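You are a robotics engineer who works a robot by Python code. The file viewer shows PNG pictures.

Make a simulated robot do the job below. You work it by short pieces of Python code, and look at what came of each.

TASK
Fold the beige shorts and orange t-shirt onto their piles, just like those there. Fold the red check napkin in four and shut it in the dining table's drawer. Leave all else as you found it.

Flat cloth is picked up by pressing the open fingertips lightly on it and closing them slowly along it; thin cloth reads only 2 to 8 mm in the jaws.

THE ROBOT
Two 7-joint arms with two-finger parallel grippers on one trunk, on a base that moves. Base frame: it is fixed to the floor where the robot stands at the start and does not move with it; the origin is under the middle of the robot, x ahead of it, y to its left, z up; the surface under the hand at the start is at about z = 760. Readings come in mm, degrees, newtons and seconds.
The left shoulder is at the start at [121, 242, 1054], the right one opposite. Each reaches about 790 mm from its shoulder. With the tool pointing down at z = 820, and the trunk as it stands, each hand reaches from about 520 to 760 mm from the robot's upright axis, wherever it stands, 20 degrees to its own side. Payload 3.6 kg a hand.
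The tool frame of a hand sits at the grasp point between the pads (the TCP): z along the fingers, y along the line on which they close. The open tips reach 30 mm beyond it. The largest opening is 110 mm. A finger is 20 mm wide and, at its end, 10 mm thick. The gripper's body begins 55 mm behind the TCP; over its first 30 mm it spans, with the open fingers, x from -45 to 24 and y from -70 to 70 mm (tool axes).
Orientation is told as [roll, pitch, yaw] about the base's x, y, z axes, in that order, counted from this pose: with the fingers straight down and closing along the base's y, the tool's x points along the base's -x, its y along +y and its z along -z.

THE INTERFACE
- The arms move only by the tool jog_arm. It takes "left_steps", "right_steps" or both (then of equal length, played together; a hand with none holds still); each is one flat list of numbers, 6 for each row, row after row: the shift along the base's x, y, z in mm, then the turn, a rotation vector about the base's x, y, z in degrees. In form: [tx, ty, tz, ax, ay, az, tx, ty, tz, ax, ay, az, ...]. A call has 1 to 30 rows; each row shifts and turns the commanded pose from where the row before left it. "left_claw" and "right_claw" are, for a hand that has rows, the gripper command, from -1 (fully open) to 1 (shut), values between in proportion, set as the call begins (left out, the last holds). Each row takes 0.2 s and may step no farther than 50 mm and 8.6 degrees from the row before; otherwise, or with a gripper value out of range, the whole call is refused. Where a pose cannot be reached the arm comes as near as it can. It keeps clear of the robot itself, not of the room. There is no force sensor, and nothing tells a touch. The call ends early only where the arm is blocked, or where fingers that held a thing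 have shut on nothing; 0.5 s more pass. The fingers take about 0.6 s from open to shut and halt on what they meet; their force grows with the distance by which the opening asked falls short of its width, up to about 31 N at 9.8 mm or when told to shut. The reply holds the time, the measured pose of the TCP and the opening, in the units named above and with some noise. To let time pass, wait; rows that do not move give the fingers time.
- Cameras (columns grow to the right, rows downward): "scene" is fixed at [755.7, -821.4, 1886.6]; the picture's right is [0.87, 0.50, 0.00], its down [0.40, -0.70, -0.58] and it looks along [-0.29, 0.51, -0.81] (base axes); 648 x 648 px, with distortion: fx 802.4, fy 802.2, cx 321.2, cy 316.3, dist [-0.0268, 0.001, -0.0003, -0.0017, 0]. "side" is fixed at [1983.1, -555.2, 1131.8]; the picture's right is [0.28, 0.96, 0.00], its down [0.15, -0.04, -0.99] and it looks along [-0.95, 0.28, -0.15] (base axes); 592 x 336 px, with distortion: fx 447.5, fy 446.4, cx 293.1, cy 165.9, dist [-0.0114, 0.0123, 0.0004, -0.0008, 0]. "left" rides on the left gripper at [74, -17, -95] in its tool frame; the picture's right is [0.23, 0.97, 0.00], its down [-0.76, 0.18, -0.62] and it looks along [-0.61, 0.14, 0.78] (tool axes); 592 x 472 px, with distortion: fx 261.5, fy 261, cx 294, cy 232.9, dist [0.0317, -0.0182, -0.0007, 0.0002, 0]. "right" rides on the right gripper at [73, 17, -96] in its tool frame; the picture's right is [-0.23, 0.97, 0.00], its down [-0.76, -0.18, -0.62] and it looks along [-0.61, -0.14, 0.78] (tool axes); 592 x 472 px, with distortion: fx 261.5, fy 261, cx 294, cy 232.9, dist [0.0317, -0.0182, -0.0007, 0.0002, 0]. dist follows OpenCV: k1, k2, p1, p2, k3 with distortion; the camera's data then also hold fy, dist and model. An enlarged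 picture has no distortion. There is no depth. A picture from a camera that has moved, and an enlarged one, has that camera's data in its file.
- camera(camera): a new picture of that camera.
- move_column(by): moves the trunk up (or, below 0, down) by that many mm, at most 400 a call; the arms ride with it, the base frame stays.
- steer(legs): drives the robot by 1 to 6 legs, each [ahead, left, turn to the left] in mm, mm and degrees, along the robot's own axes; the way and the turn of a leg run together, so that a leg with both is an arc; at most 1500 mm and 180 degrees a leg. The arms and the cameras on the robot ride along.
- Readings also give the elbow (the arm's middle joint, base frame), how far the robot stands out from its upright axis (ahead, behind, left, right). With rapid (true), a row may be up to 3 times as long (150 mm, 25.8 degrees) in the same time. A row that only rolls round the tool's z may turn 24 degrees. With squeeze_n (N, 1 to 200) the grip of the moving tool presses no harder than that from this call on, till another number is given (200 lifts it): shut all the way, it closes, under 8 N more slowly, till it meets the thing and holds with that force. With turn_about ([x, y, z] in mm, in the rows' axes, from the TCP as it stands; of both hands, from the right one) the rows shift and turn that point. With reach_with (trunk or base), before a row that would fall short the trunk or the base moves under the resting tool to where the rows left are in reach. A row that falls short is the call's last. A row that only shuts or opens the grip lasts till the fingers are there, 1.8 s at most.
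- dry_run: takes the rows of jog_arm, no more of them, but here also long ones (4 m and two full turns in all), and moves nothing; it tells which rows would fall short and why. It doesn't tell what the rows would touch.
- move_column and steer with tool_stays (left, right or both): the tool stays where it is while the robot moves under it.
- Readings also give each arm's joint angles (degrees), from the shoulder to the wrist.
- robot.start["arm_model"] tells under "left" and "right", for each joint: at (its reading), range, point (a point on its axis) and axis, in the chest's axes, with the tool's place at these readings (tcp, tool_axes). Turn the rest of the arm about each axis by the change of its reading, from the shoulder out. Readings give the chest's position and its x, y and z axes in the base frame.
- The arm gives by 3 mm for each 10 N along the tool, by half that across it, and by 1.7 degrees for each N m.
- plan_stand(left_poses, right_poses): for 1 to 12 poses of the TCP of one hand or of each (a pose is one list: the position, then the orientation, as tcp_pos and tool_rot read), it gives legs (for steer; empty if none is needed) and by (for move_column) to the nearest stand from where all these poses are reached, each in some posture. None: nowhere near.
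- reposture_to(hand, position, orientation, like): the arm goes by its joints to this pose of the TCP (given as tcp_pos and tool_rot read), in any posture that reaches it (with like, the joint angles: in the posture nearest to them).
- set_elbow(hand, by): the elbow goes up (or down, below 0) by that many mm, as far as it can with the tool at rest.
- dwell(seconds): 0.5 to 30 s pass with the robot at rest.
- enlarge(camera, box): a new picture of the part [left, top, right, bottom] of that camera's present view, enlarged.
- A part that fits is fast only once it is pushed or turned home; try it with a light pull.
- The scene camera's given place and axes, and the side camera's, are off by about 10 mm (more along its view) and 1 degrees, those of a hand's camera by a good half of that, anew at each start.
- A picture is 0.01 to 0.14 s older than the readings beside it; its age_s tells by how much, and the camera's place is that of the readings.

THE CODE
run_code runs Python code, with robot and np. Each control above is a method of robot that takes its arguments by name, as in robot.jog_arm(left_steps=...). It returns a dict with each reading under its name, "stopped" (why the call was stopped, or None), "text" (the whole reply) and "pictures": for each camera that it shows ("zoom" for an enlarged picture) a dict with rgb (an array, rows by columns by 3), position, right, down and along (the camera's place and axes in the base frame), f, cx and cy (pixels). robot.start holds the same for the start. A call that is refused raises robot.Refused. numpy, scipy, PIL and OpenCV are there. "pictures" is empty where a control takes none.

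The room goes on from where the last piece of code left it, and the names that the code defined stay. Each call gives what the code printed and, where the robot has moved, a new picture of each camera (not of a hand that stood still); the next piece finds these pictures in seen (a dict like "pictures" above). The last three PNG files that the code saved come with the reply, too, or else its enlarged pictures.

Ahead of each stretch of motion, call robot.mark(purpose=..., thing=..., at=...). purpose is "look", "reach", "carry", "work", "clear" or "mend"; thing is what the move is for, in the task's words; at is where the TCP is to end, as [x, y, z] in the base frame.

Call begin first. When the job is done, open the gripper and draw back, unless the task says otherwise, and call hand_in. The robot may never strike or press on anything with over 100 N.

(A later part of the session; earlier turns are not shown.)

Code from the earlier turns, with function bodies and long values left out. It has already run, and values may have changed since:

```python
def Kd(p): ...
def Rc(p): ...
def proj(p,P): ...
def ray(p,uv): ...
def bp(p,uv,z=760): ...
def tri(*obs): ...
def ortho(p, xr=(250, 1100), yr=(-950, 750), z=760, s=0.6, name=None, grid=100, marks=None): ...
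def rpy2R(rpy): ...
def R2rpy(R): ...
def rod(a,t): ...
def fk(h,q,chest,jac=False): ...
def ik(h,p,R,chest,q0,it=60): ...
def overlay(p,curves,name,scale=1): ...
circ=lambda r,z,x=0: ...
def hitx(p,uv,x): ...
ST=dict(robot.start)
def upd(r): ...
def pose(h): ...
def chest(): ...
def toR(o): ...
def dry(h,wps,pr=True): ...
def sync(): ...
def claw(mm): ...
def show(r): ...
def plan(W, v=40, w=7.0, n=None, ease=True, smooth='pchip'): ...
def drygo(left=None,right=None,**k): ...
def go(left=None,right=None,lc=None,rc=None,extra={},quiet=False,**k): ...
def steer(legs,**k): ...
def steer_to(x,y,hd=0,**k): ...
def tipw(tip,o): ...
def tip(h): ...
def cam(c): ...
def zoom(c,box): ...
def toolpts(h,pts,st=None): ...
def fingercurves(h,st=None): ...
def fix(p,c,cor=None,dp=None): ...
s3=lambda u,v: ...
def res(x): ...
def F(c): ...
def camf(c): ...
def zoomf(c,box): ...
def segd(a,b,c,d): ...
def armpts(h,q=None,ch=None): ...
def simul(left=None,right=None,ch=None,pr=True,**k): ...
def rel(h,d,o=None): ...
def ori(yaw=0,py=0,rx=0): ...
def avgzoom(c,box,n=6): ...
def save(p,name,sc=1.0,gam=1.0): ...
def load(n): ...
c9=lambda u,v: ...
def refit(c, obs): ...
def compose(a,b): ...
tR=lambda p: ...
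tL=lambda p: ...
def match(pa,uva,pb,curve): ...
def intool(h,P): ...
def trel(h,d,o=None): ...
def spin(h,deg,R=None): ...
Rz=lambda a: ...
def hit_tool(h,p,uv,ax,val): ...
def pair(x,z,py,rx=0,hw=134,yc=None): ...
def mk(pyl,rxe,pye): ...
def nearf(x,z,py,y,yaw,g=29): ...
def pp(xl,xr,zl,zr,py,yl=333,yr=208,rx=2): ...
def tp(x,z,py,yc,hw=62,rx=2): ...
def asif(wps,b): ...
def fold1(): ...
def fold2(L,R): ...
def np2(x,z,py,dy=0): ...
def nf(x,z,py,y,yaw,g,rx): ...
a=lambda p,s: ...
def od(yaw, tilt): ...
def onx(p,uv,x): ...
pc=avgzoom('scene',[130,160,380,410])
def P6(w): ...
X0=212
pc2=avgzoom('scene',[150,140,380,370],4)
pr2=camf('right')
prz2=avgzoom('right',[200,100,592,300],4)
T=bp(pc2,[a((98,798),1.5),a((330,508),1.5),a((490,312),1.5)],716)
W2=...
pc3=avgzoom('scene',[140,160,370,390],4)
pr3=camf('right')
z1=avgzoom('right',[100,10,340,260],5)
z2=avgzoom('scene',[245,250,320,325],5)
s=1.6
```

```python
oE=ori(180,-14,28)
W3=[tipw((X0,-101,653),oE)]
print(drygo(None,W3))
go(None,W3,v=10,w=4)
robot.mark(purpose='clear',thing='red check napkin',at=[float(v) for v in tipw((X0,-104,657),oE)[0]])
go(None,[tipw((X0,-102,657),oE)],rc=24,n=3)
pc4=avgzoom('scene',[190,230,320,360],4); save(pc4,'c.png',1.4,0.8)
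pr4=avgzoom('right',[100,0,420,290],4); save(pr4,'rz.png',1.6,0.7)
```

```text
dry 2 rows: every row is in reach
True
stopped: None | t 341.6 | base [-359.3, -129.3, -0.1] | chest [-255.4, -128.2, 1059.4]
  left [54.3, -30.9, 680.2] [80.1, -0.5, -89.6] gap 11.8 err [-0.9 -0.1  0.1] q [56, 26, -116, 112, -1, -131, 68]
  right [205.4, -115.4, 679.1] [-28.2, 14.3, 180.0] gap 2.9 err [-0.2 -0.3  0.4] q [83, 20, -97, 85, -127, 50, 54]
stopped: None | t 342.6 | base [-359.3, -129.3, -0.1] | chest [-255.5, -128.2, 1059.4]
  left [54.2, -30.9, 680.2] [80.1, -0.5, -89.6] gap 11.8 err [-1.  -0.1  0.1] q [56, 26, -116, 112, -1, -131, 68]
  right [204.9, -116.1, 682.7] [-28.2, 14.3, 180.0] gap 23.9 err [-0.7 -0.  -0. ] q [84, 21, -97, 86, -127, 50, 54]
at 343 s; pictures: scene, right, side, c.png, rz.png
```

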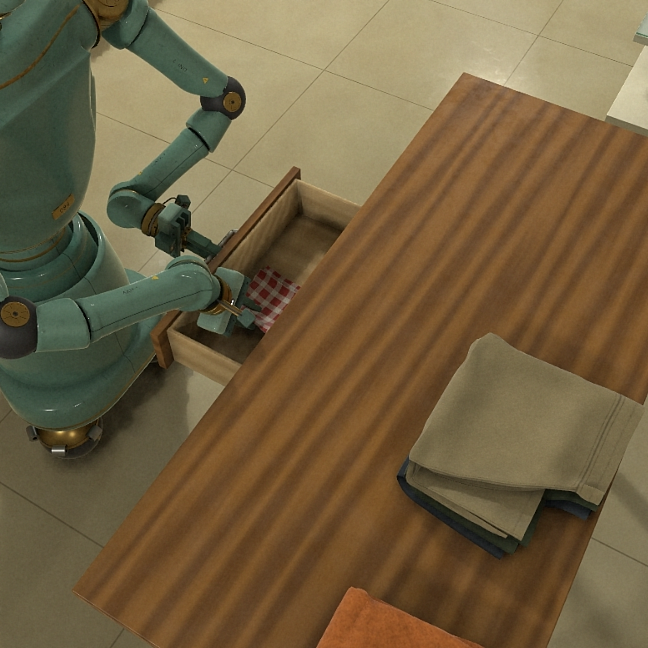

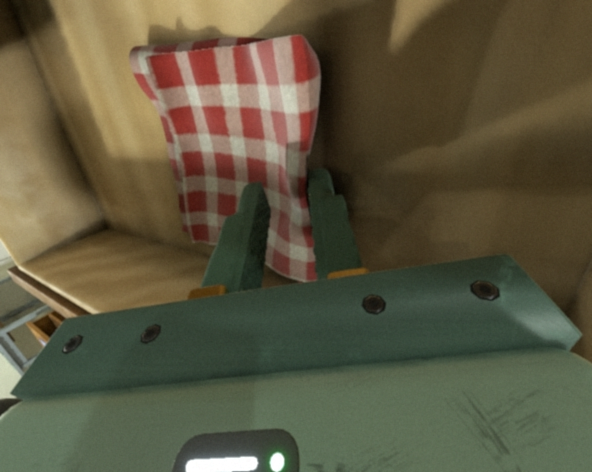

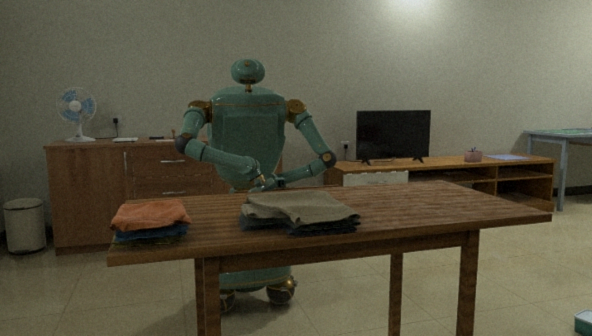

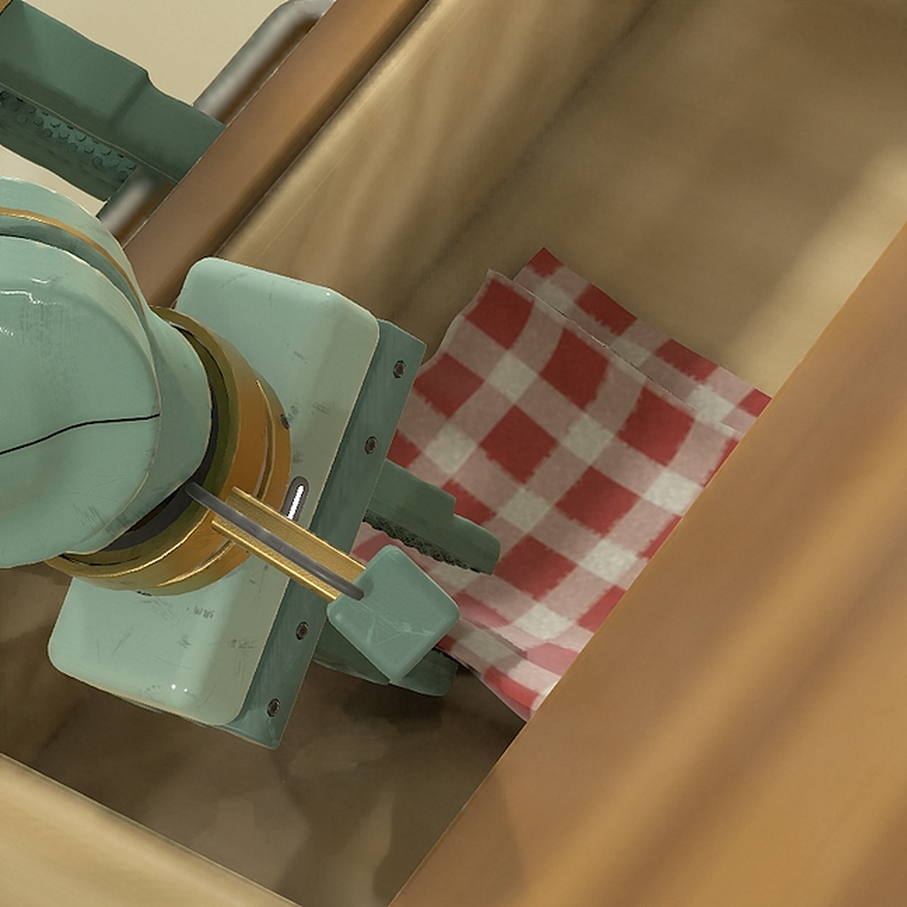

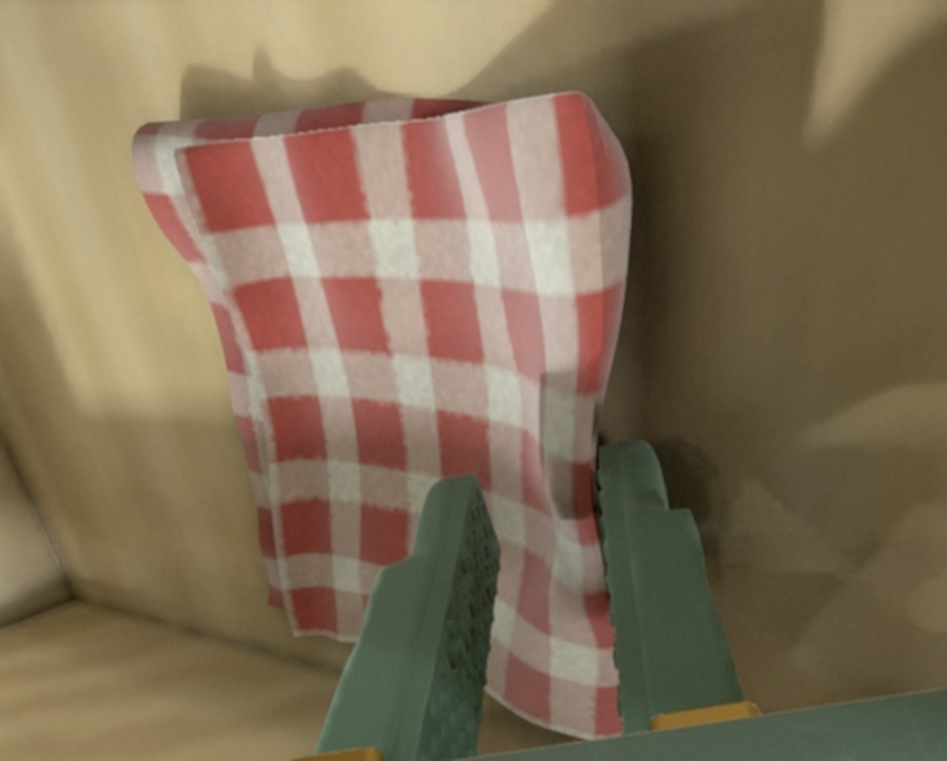

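```python
W4=[tipw((X0,-114,664),ori(180,-14,21)),tipw((X0-2,-124,690),ori(180,-12,14)),tipw((X0-8,-135,745),ori(180,-10,8))]
robot.mark(purpose='clear',thing='red check napkin',at=[float(v) for v in W4[-1][0]])
go(None,W4,v=18,w=5)
pc5=avgzoom('scene',[215,240,320,345],4); save(pc5,'c.png',1.4,0.8)
pr5=avgzoom('right',[60,20,340,280],5); save(pr5,'rz.png',1.6,0.7)
im=ortho(pr5,(110,320),(-150,80),644,4,'o.png',20)
```

```text
stopped: None | t 344.6 | base [-359.3, -129.3, -0.1] | chest [-255.5, -128.1, 1059.4]
  left [54.2, -30.9, 680.2] [80.2, -0.5, -89.6] gap 11.8 err [-1.  -0.1  0.1] q [56, 26, -116, 112, -1, -132, 68]
  right [197.8, -139.3, 774.5] [-8.1, 10.3, -179.9] gap 23.9 err [-1.  -0.1  0.2] q [102, 17, -102, 92, -126, 79, 56]
at 345 s; pictures: scene, right, side, c.png, rz.png, o.png
```

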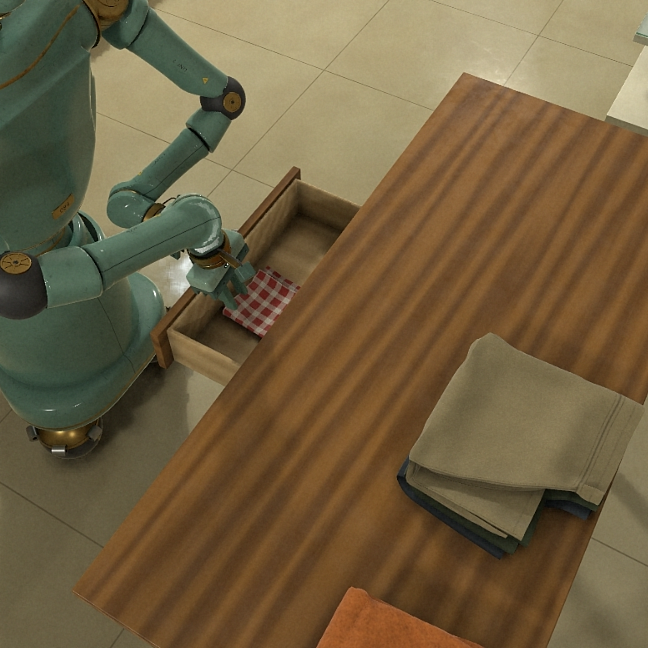

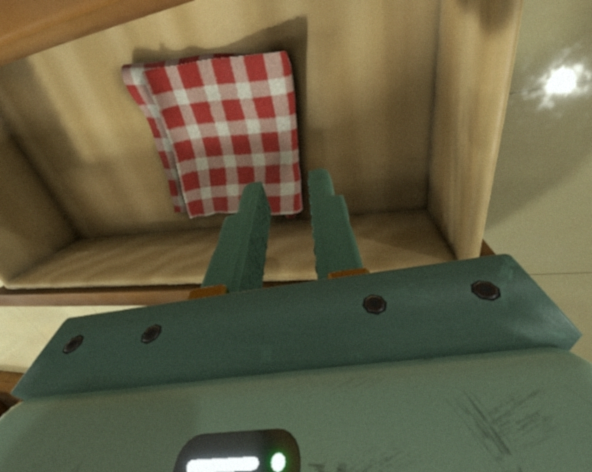

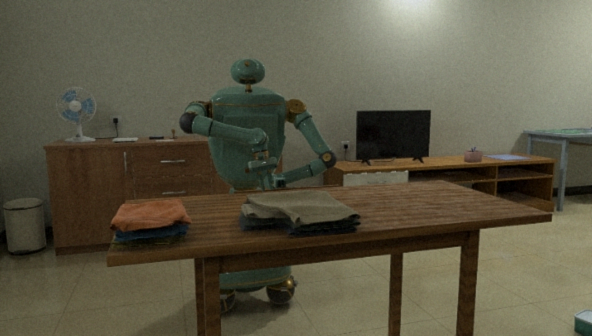

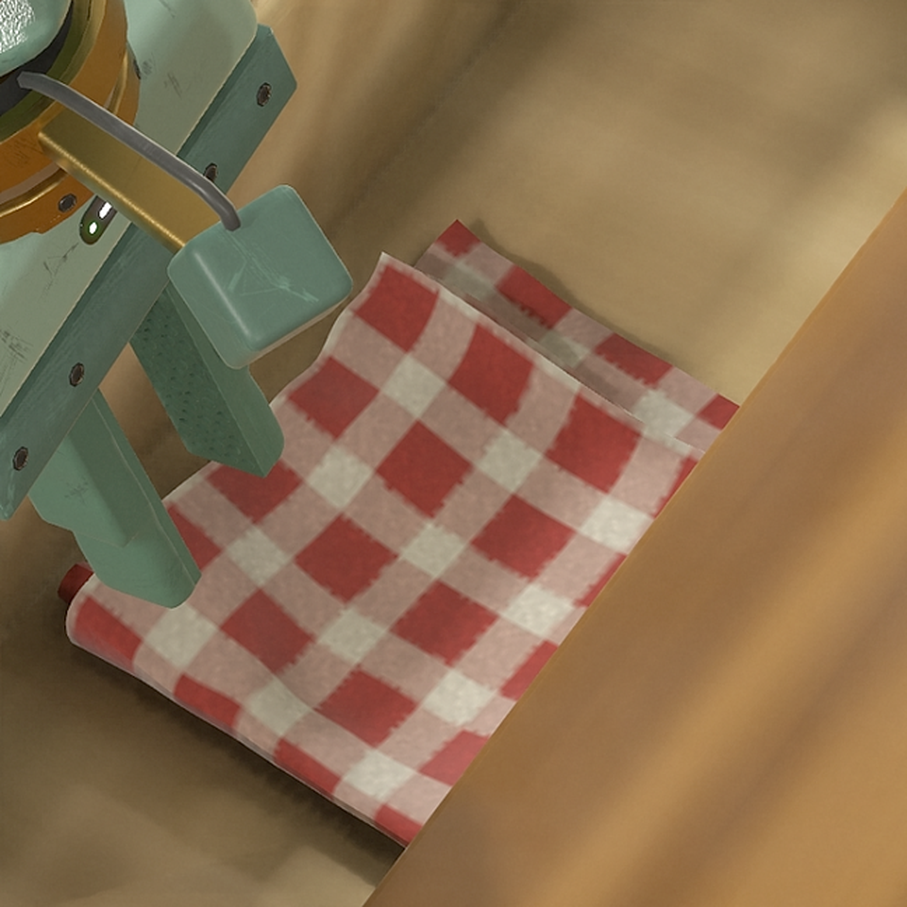

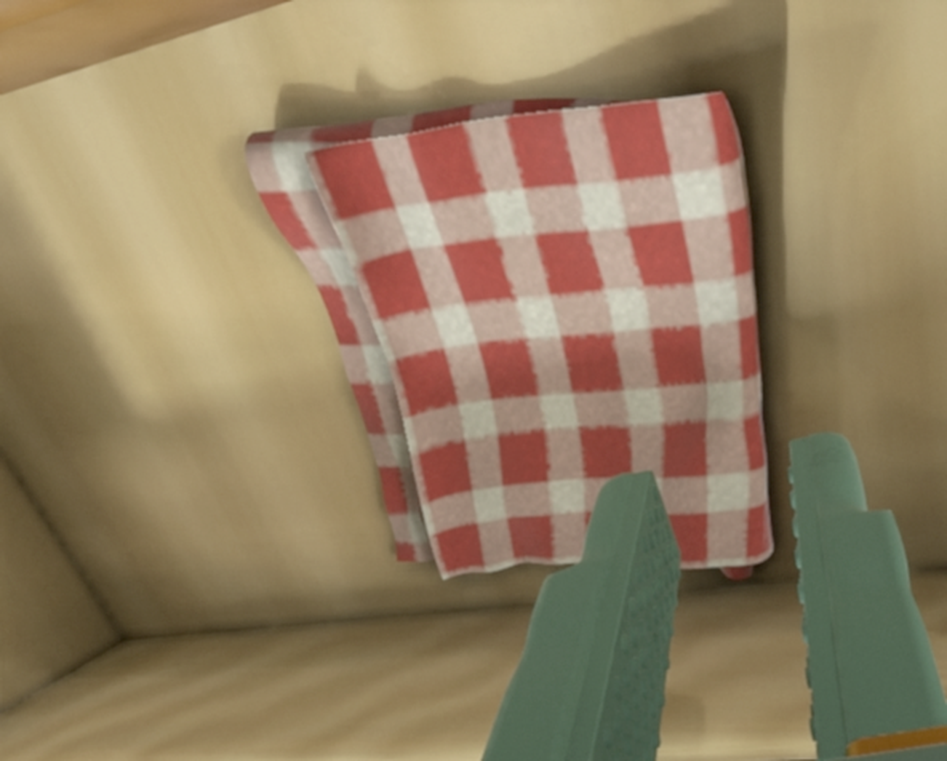

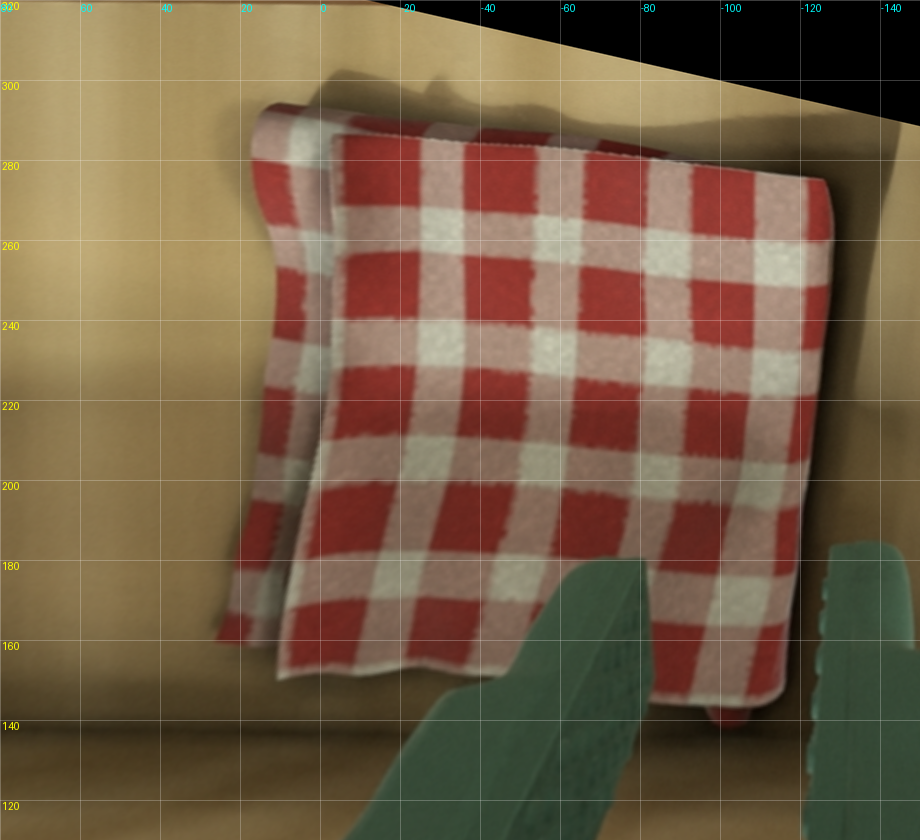

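```python
oH=ori(-90,-80,0)
WL=[(np.array([120,-32.3,679.8]),oH),(np.array([200,-33.8,679.6]),oH),(np.array([245,-34.6,679.5]),oH)]
WR=[tipw((190,-185,820),ori(172,-6,4)),tipw((175,-270,875),ori(155,-2,0)),tipw((165,-330,890),ori(145,0,0))]
ok=drygo(WL,WR,v=22); simul(WL,WR,v=22)
if ok:
    robot.mark(purpose='work',thing="dining table's drawer",at=[256,-35,679.5])
    go(WL,WR,rc=110,v=22)
    go([(np.array([259,-34.9,679.5]),oH)],None,n=4)
    pc6=avgzoom('scene',[150,180,400,430],4); save(pc6,'c.png',1.4,0.8)
    pl6=camf('left'); save(pl6,'l.png',1.5,0.7)
```

```text
dry 13 rows: every row is in reach
[(204, [0, 0]), (210, [0, 0]), (218, [0, 0]), (229, [0, 0]), (242, [0, 0]), (258, [0, 0]), (276, [0, 0]), (295, [0, 0]), (312, [0, 0]), (329, [0, 0]), (345, [0, 0]), (362, [0, 0]), (370, [0, 0])] [  77.   18. -119.   87.    4.  -98.   65.] [ 122.   44. -100.  106. -113.  106.   62.] elbows [ 21. 188. 894.] [-1.000e+00 -5.670e+02  1.116e+03]
stopped: None | t 347.6 | base [-359.3, -129.3, -0.1] | chest [-256.3, -128.2, 1059.6]
  left [239.5, -34.0, 679.3] [80.2, -0.2, -90.8] gap 11.8 err [-5.5  0.6 -0.2] q [77, 19, -120, 88, 3, -99, 66]
  right [164.2, -329.9, 920.2] [-0.1, 0.0, 145.2] gap 110.0 err [-0.8  0.1  0.2] q [122, 45, -100, 106, -113, 107, 62]
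stopped: None | t 348.7 | base [-359.3, -129.4, -0.1] | chest [-256.6, -128.4, 1060.0]
  left [253.4, -34.4, 679.2] [80.2, -0.1, -90.8] gap 11.8 err [-5.6  0.5 -0.3] q [79, 18, -121, 86, 4, -96, 66]
  right [164.1, -329.8, 920.2] [0.0, 0.0, 145.2] gap 110.0 err [-0.9  0.2  0.2] q [122, 44, -100, 106, -113, 107, 62]
at 349 s; pictures: scene, right, left, side, c.png, l.png
```

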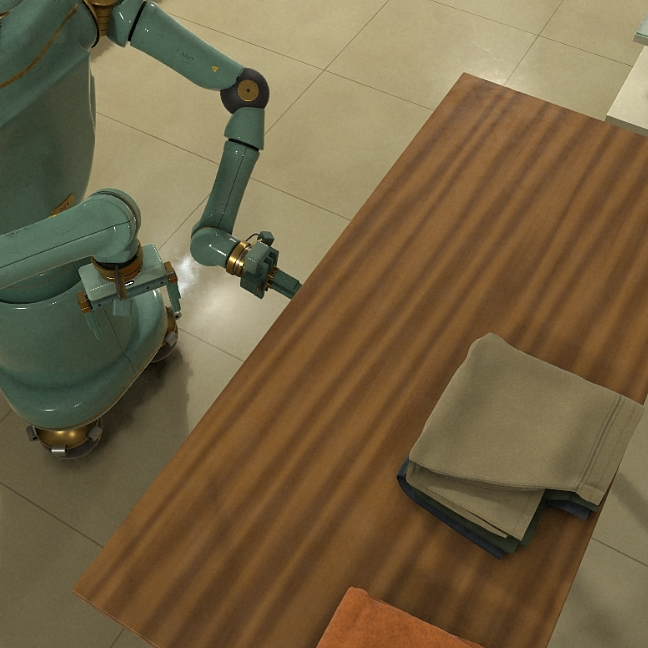

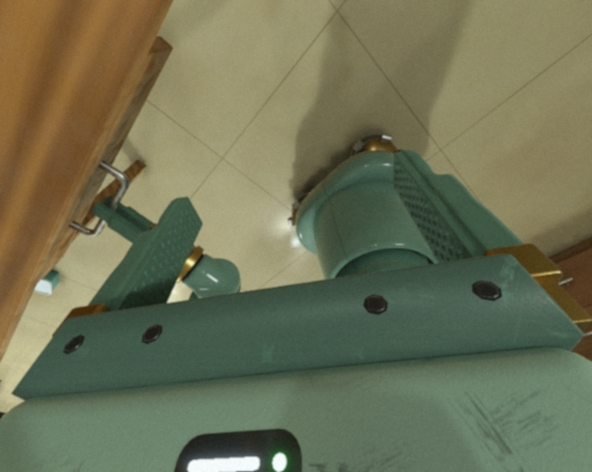

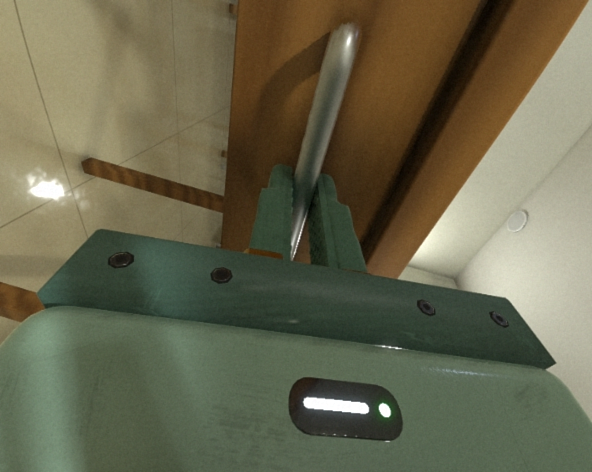

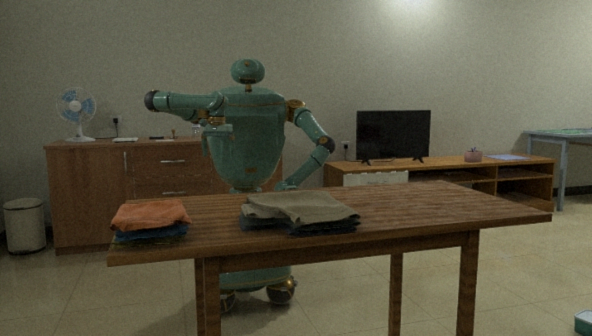

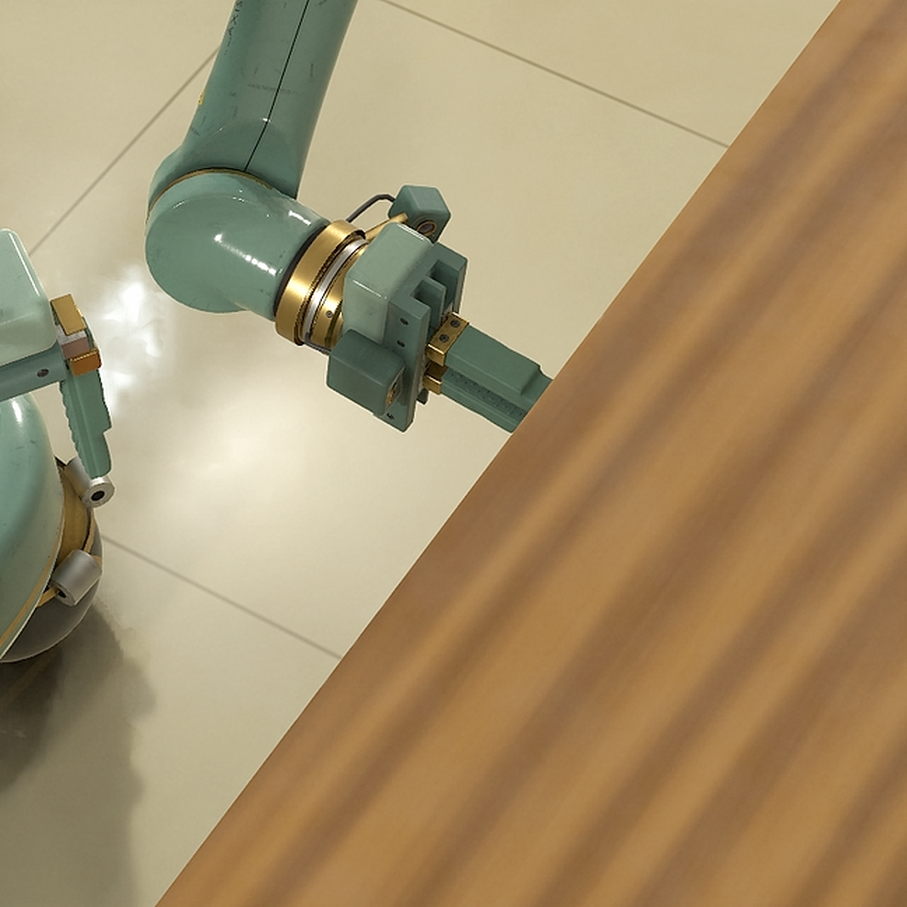

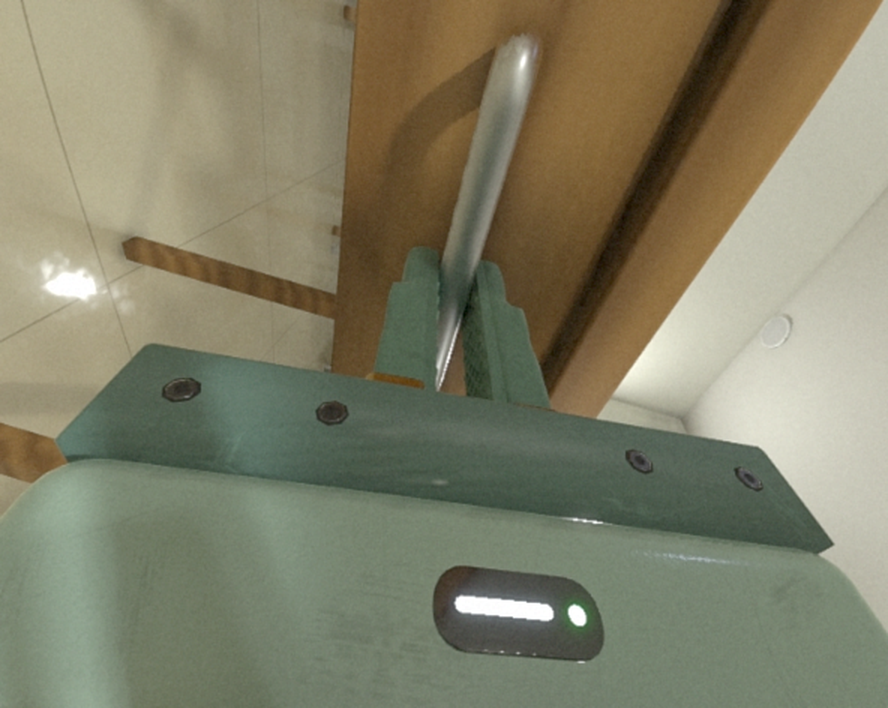

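```python
robot.mark(purpose='work',thing="dining table's drawer",at=[255,-35,679.5])
go([(np.array([263.5,-34.9,679.5]),oH)],None,n=2)
z=avgzoom('right',[40,10,220,260],4); save(z,'rz.png',1.5,0.7)
```

```text
stopped: None | t 349.4 | base [-359.5, -129.3, -0.1] | chest [-257.7, -127.8, 1059.9]
  left [254.3, -34.2, 678.9] [80.1, -0.1, -90.8] gap 11.8 err [-9.2  0.7 -0.6] q [79, 17, -121, 85, 4, -96, 66]
  right [163.4, -329.2, 920.9] [0.0, 0.1, 145.3] gap 110.0 err [-1.6  0.8  0.9] q [122, 44, -100, 106, -113, 107, 62]
at 349 s; pictures: scene, side, rz.png
```

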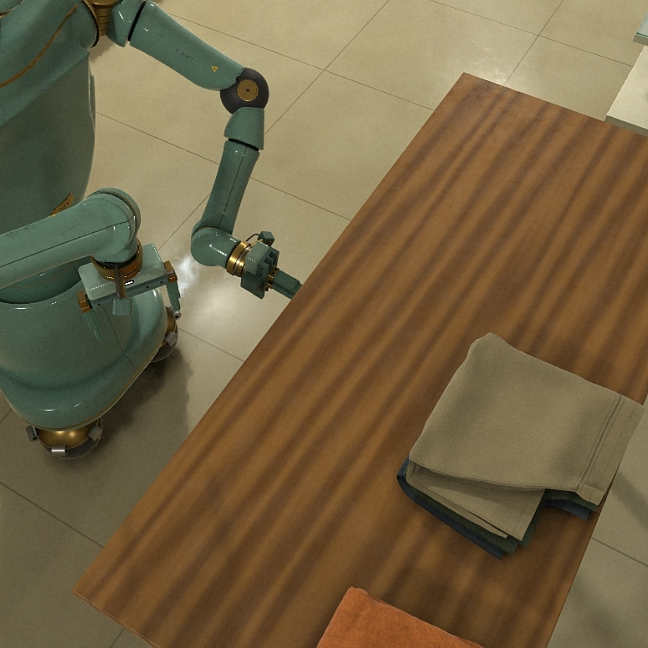

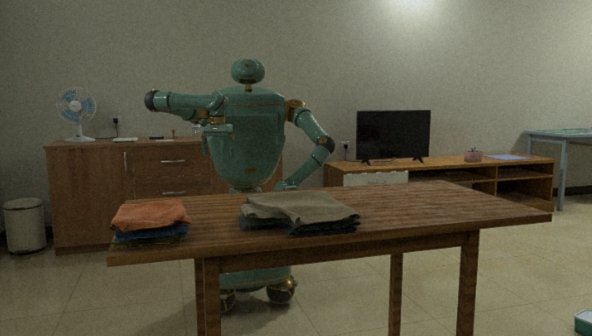

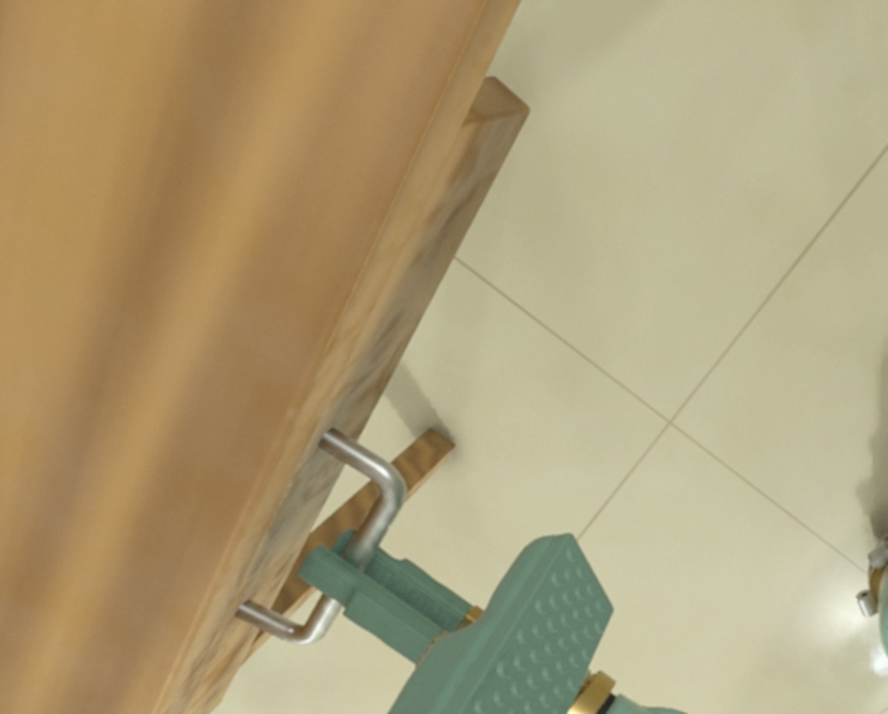

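```python
robot.mark(purpose='clear',thing="dining table's drawer",at=[110,-20,700])
go([(np.array([255.5,-34.8,679.5]),oH)],None,lc=55,n=3,quiet=True)
print(ST['left_finger_gap'])
WL=[(np.array([205,-34,681]),oH),(np.array([110,-20,700]),oH)]
go(WL,None,lc=75,v=35)
pl7=camf('left'); save(pl7,'l.png',1.5,0.7)
z=avgzoom('scene',[290,310,648,648],4); save(z,'c.png',1.4,0.85)
z=avgzoom('side',[95,170,385,260],4); save(z,'sd.png',2,0.7)
```

```text
55.0
stopped: None | t 351.8 | base [-359.3, -129.4, -0.1] | chest [-256.0, -128.5, 1059.6]
  left [107.7, -20.7, 699.5] [79.9, 0.3, -90.7] gap 75.0 err [-2.3 -0.7 -0.5] q [66, 28, -118, 113, 3, -124, 66]
  right [164.5, -330.0, 920.1] [0.0, 0.0, 145.2] gap 110.0 err [-0.5  0.   0.1] q [122, 44, -100, 106, -113, 107, 62]
at 352 s; pictures: scene, left, side, l.png, c.png, sd.png
```

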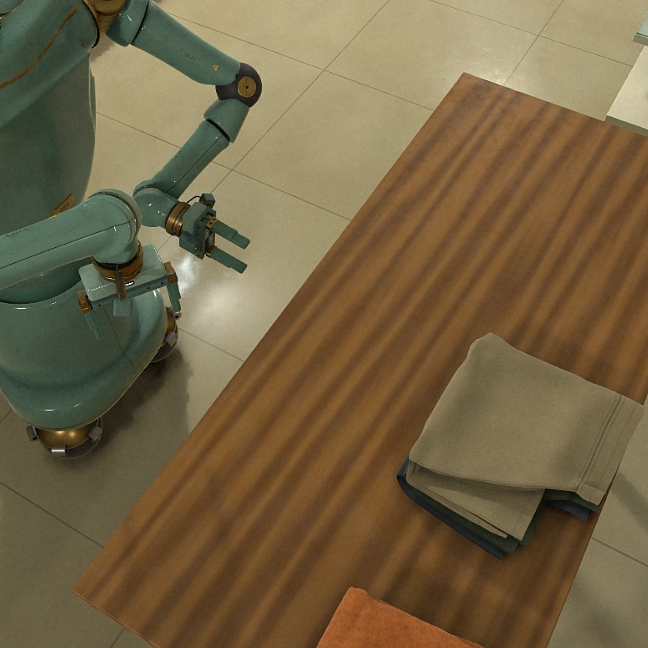

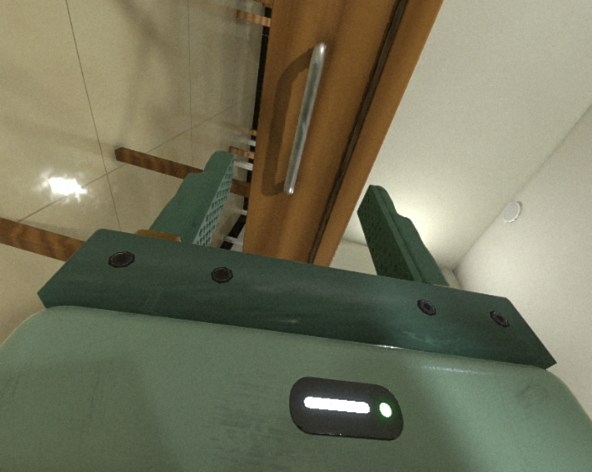

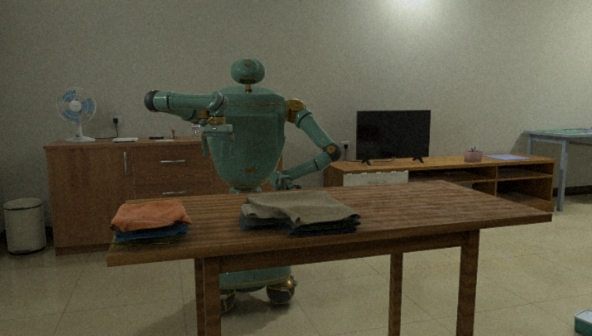

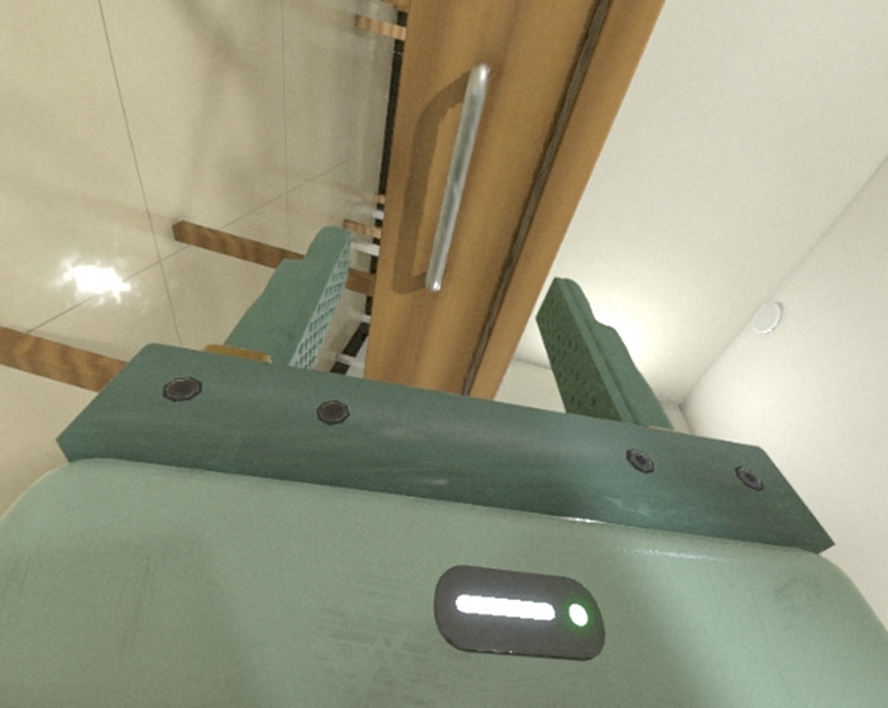

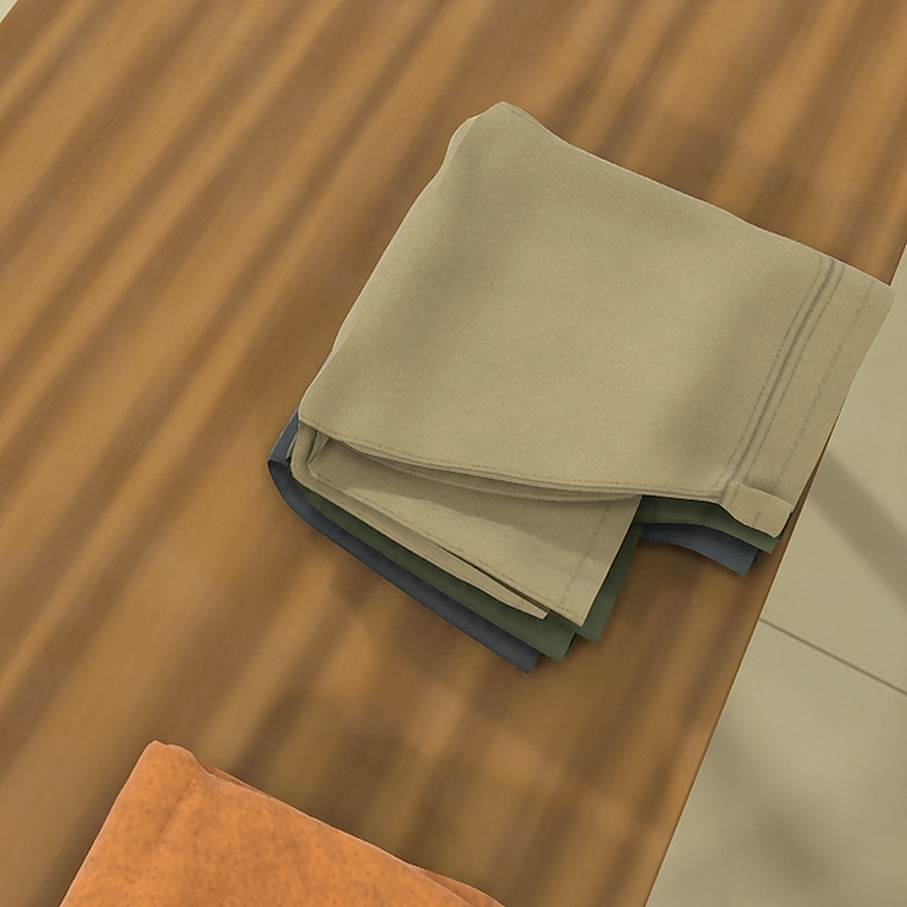

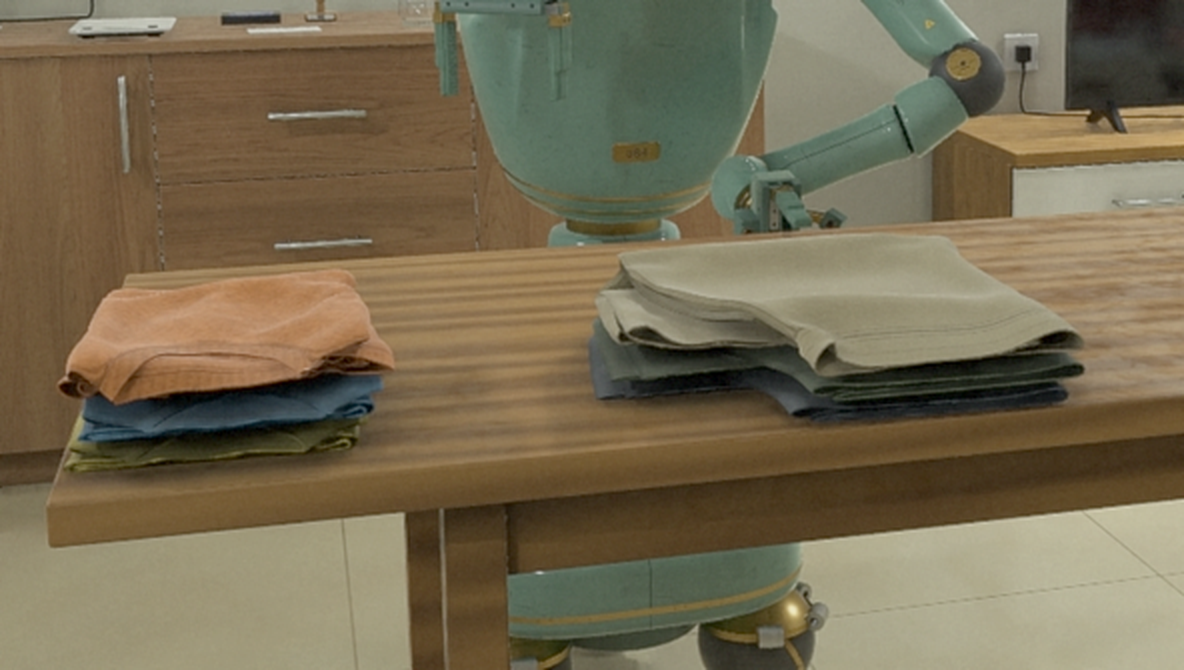

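```python
z2=avgzoom('right',[40,10,220,260],4); save(z2,'rz.png',1.5,0.7)
print(z2['position'])
```

```text
[ 209.73153848 -384.2697349  1014.55410944]
at 352 s; pictures: rz.png
```

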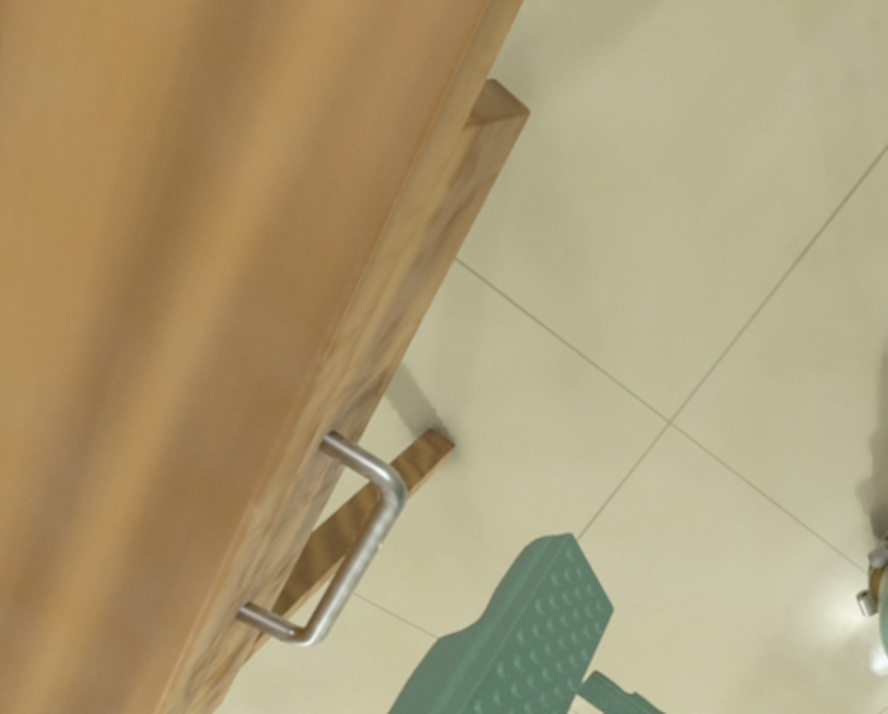

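Request:
hand_in()

```text
Handed in.
```

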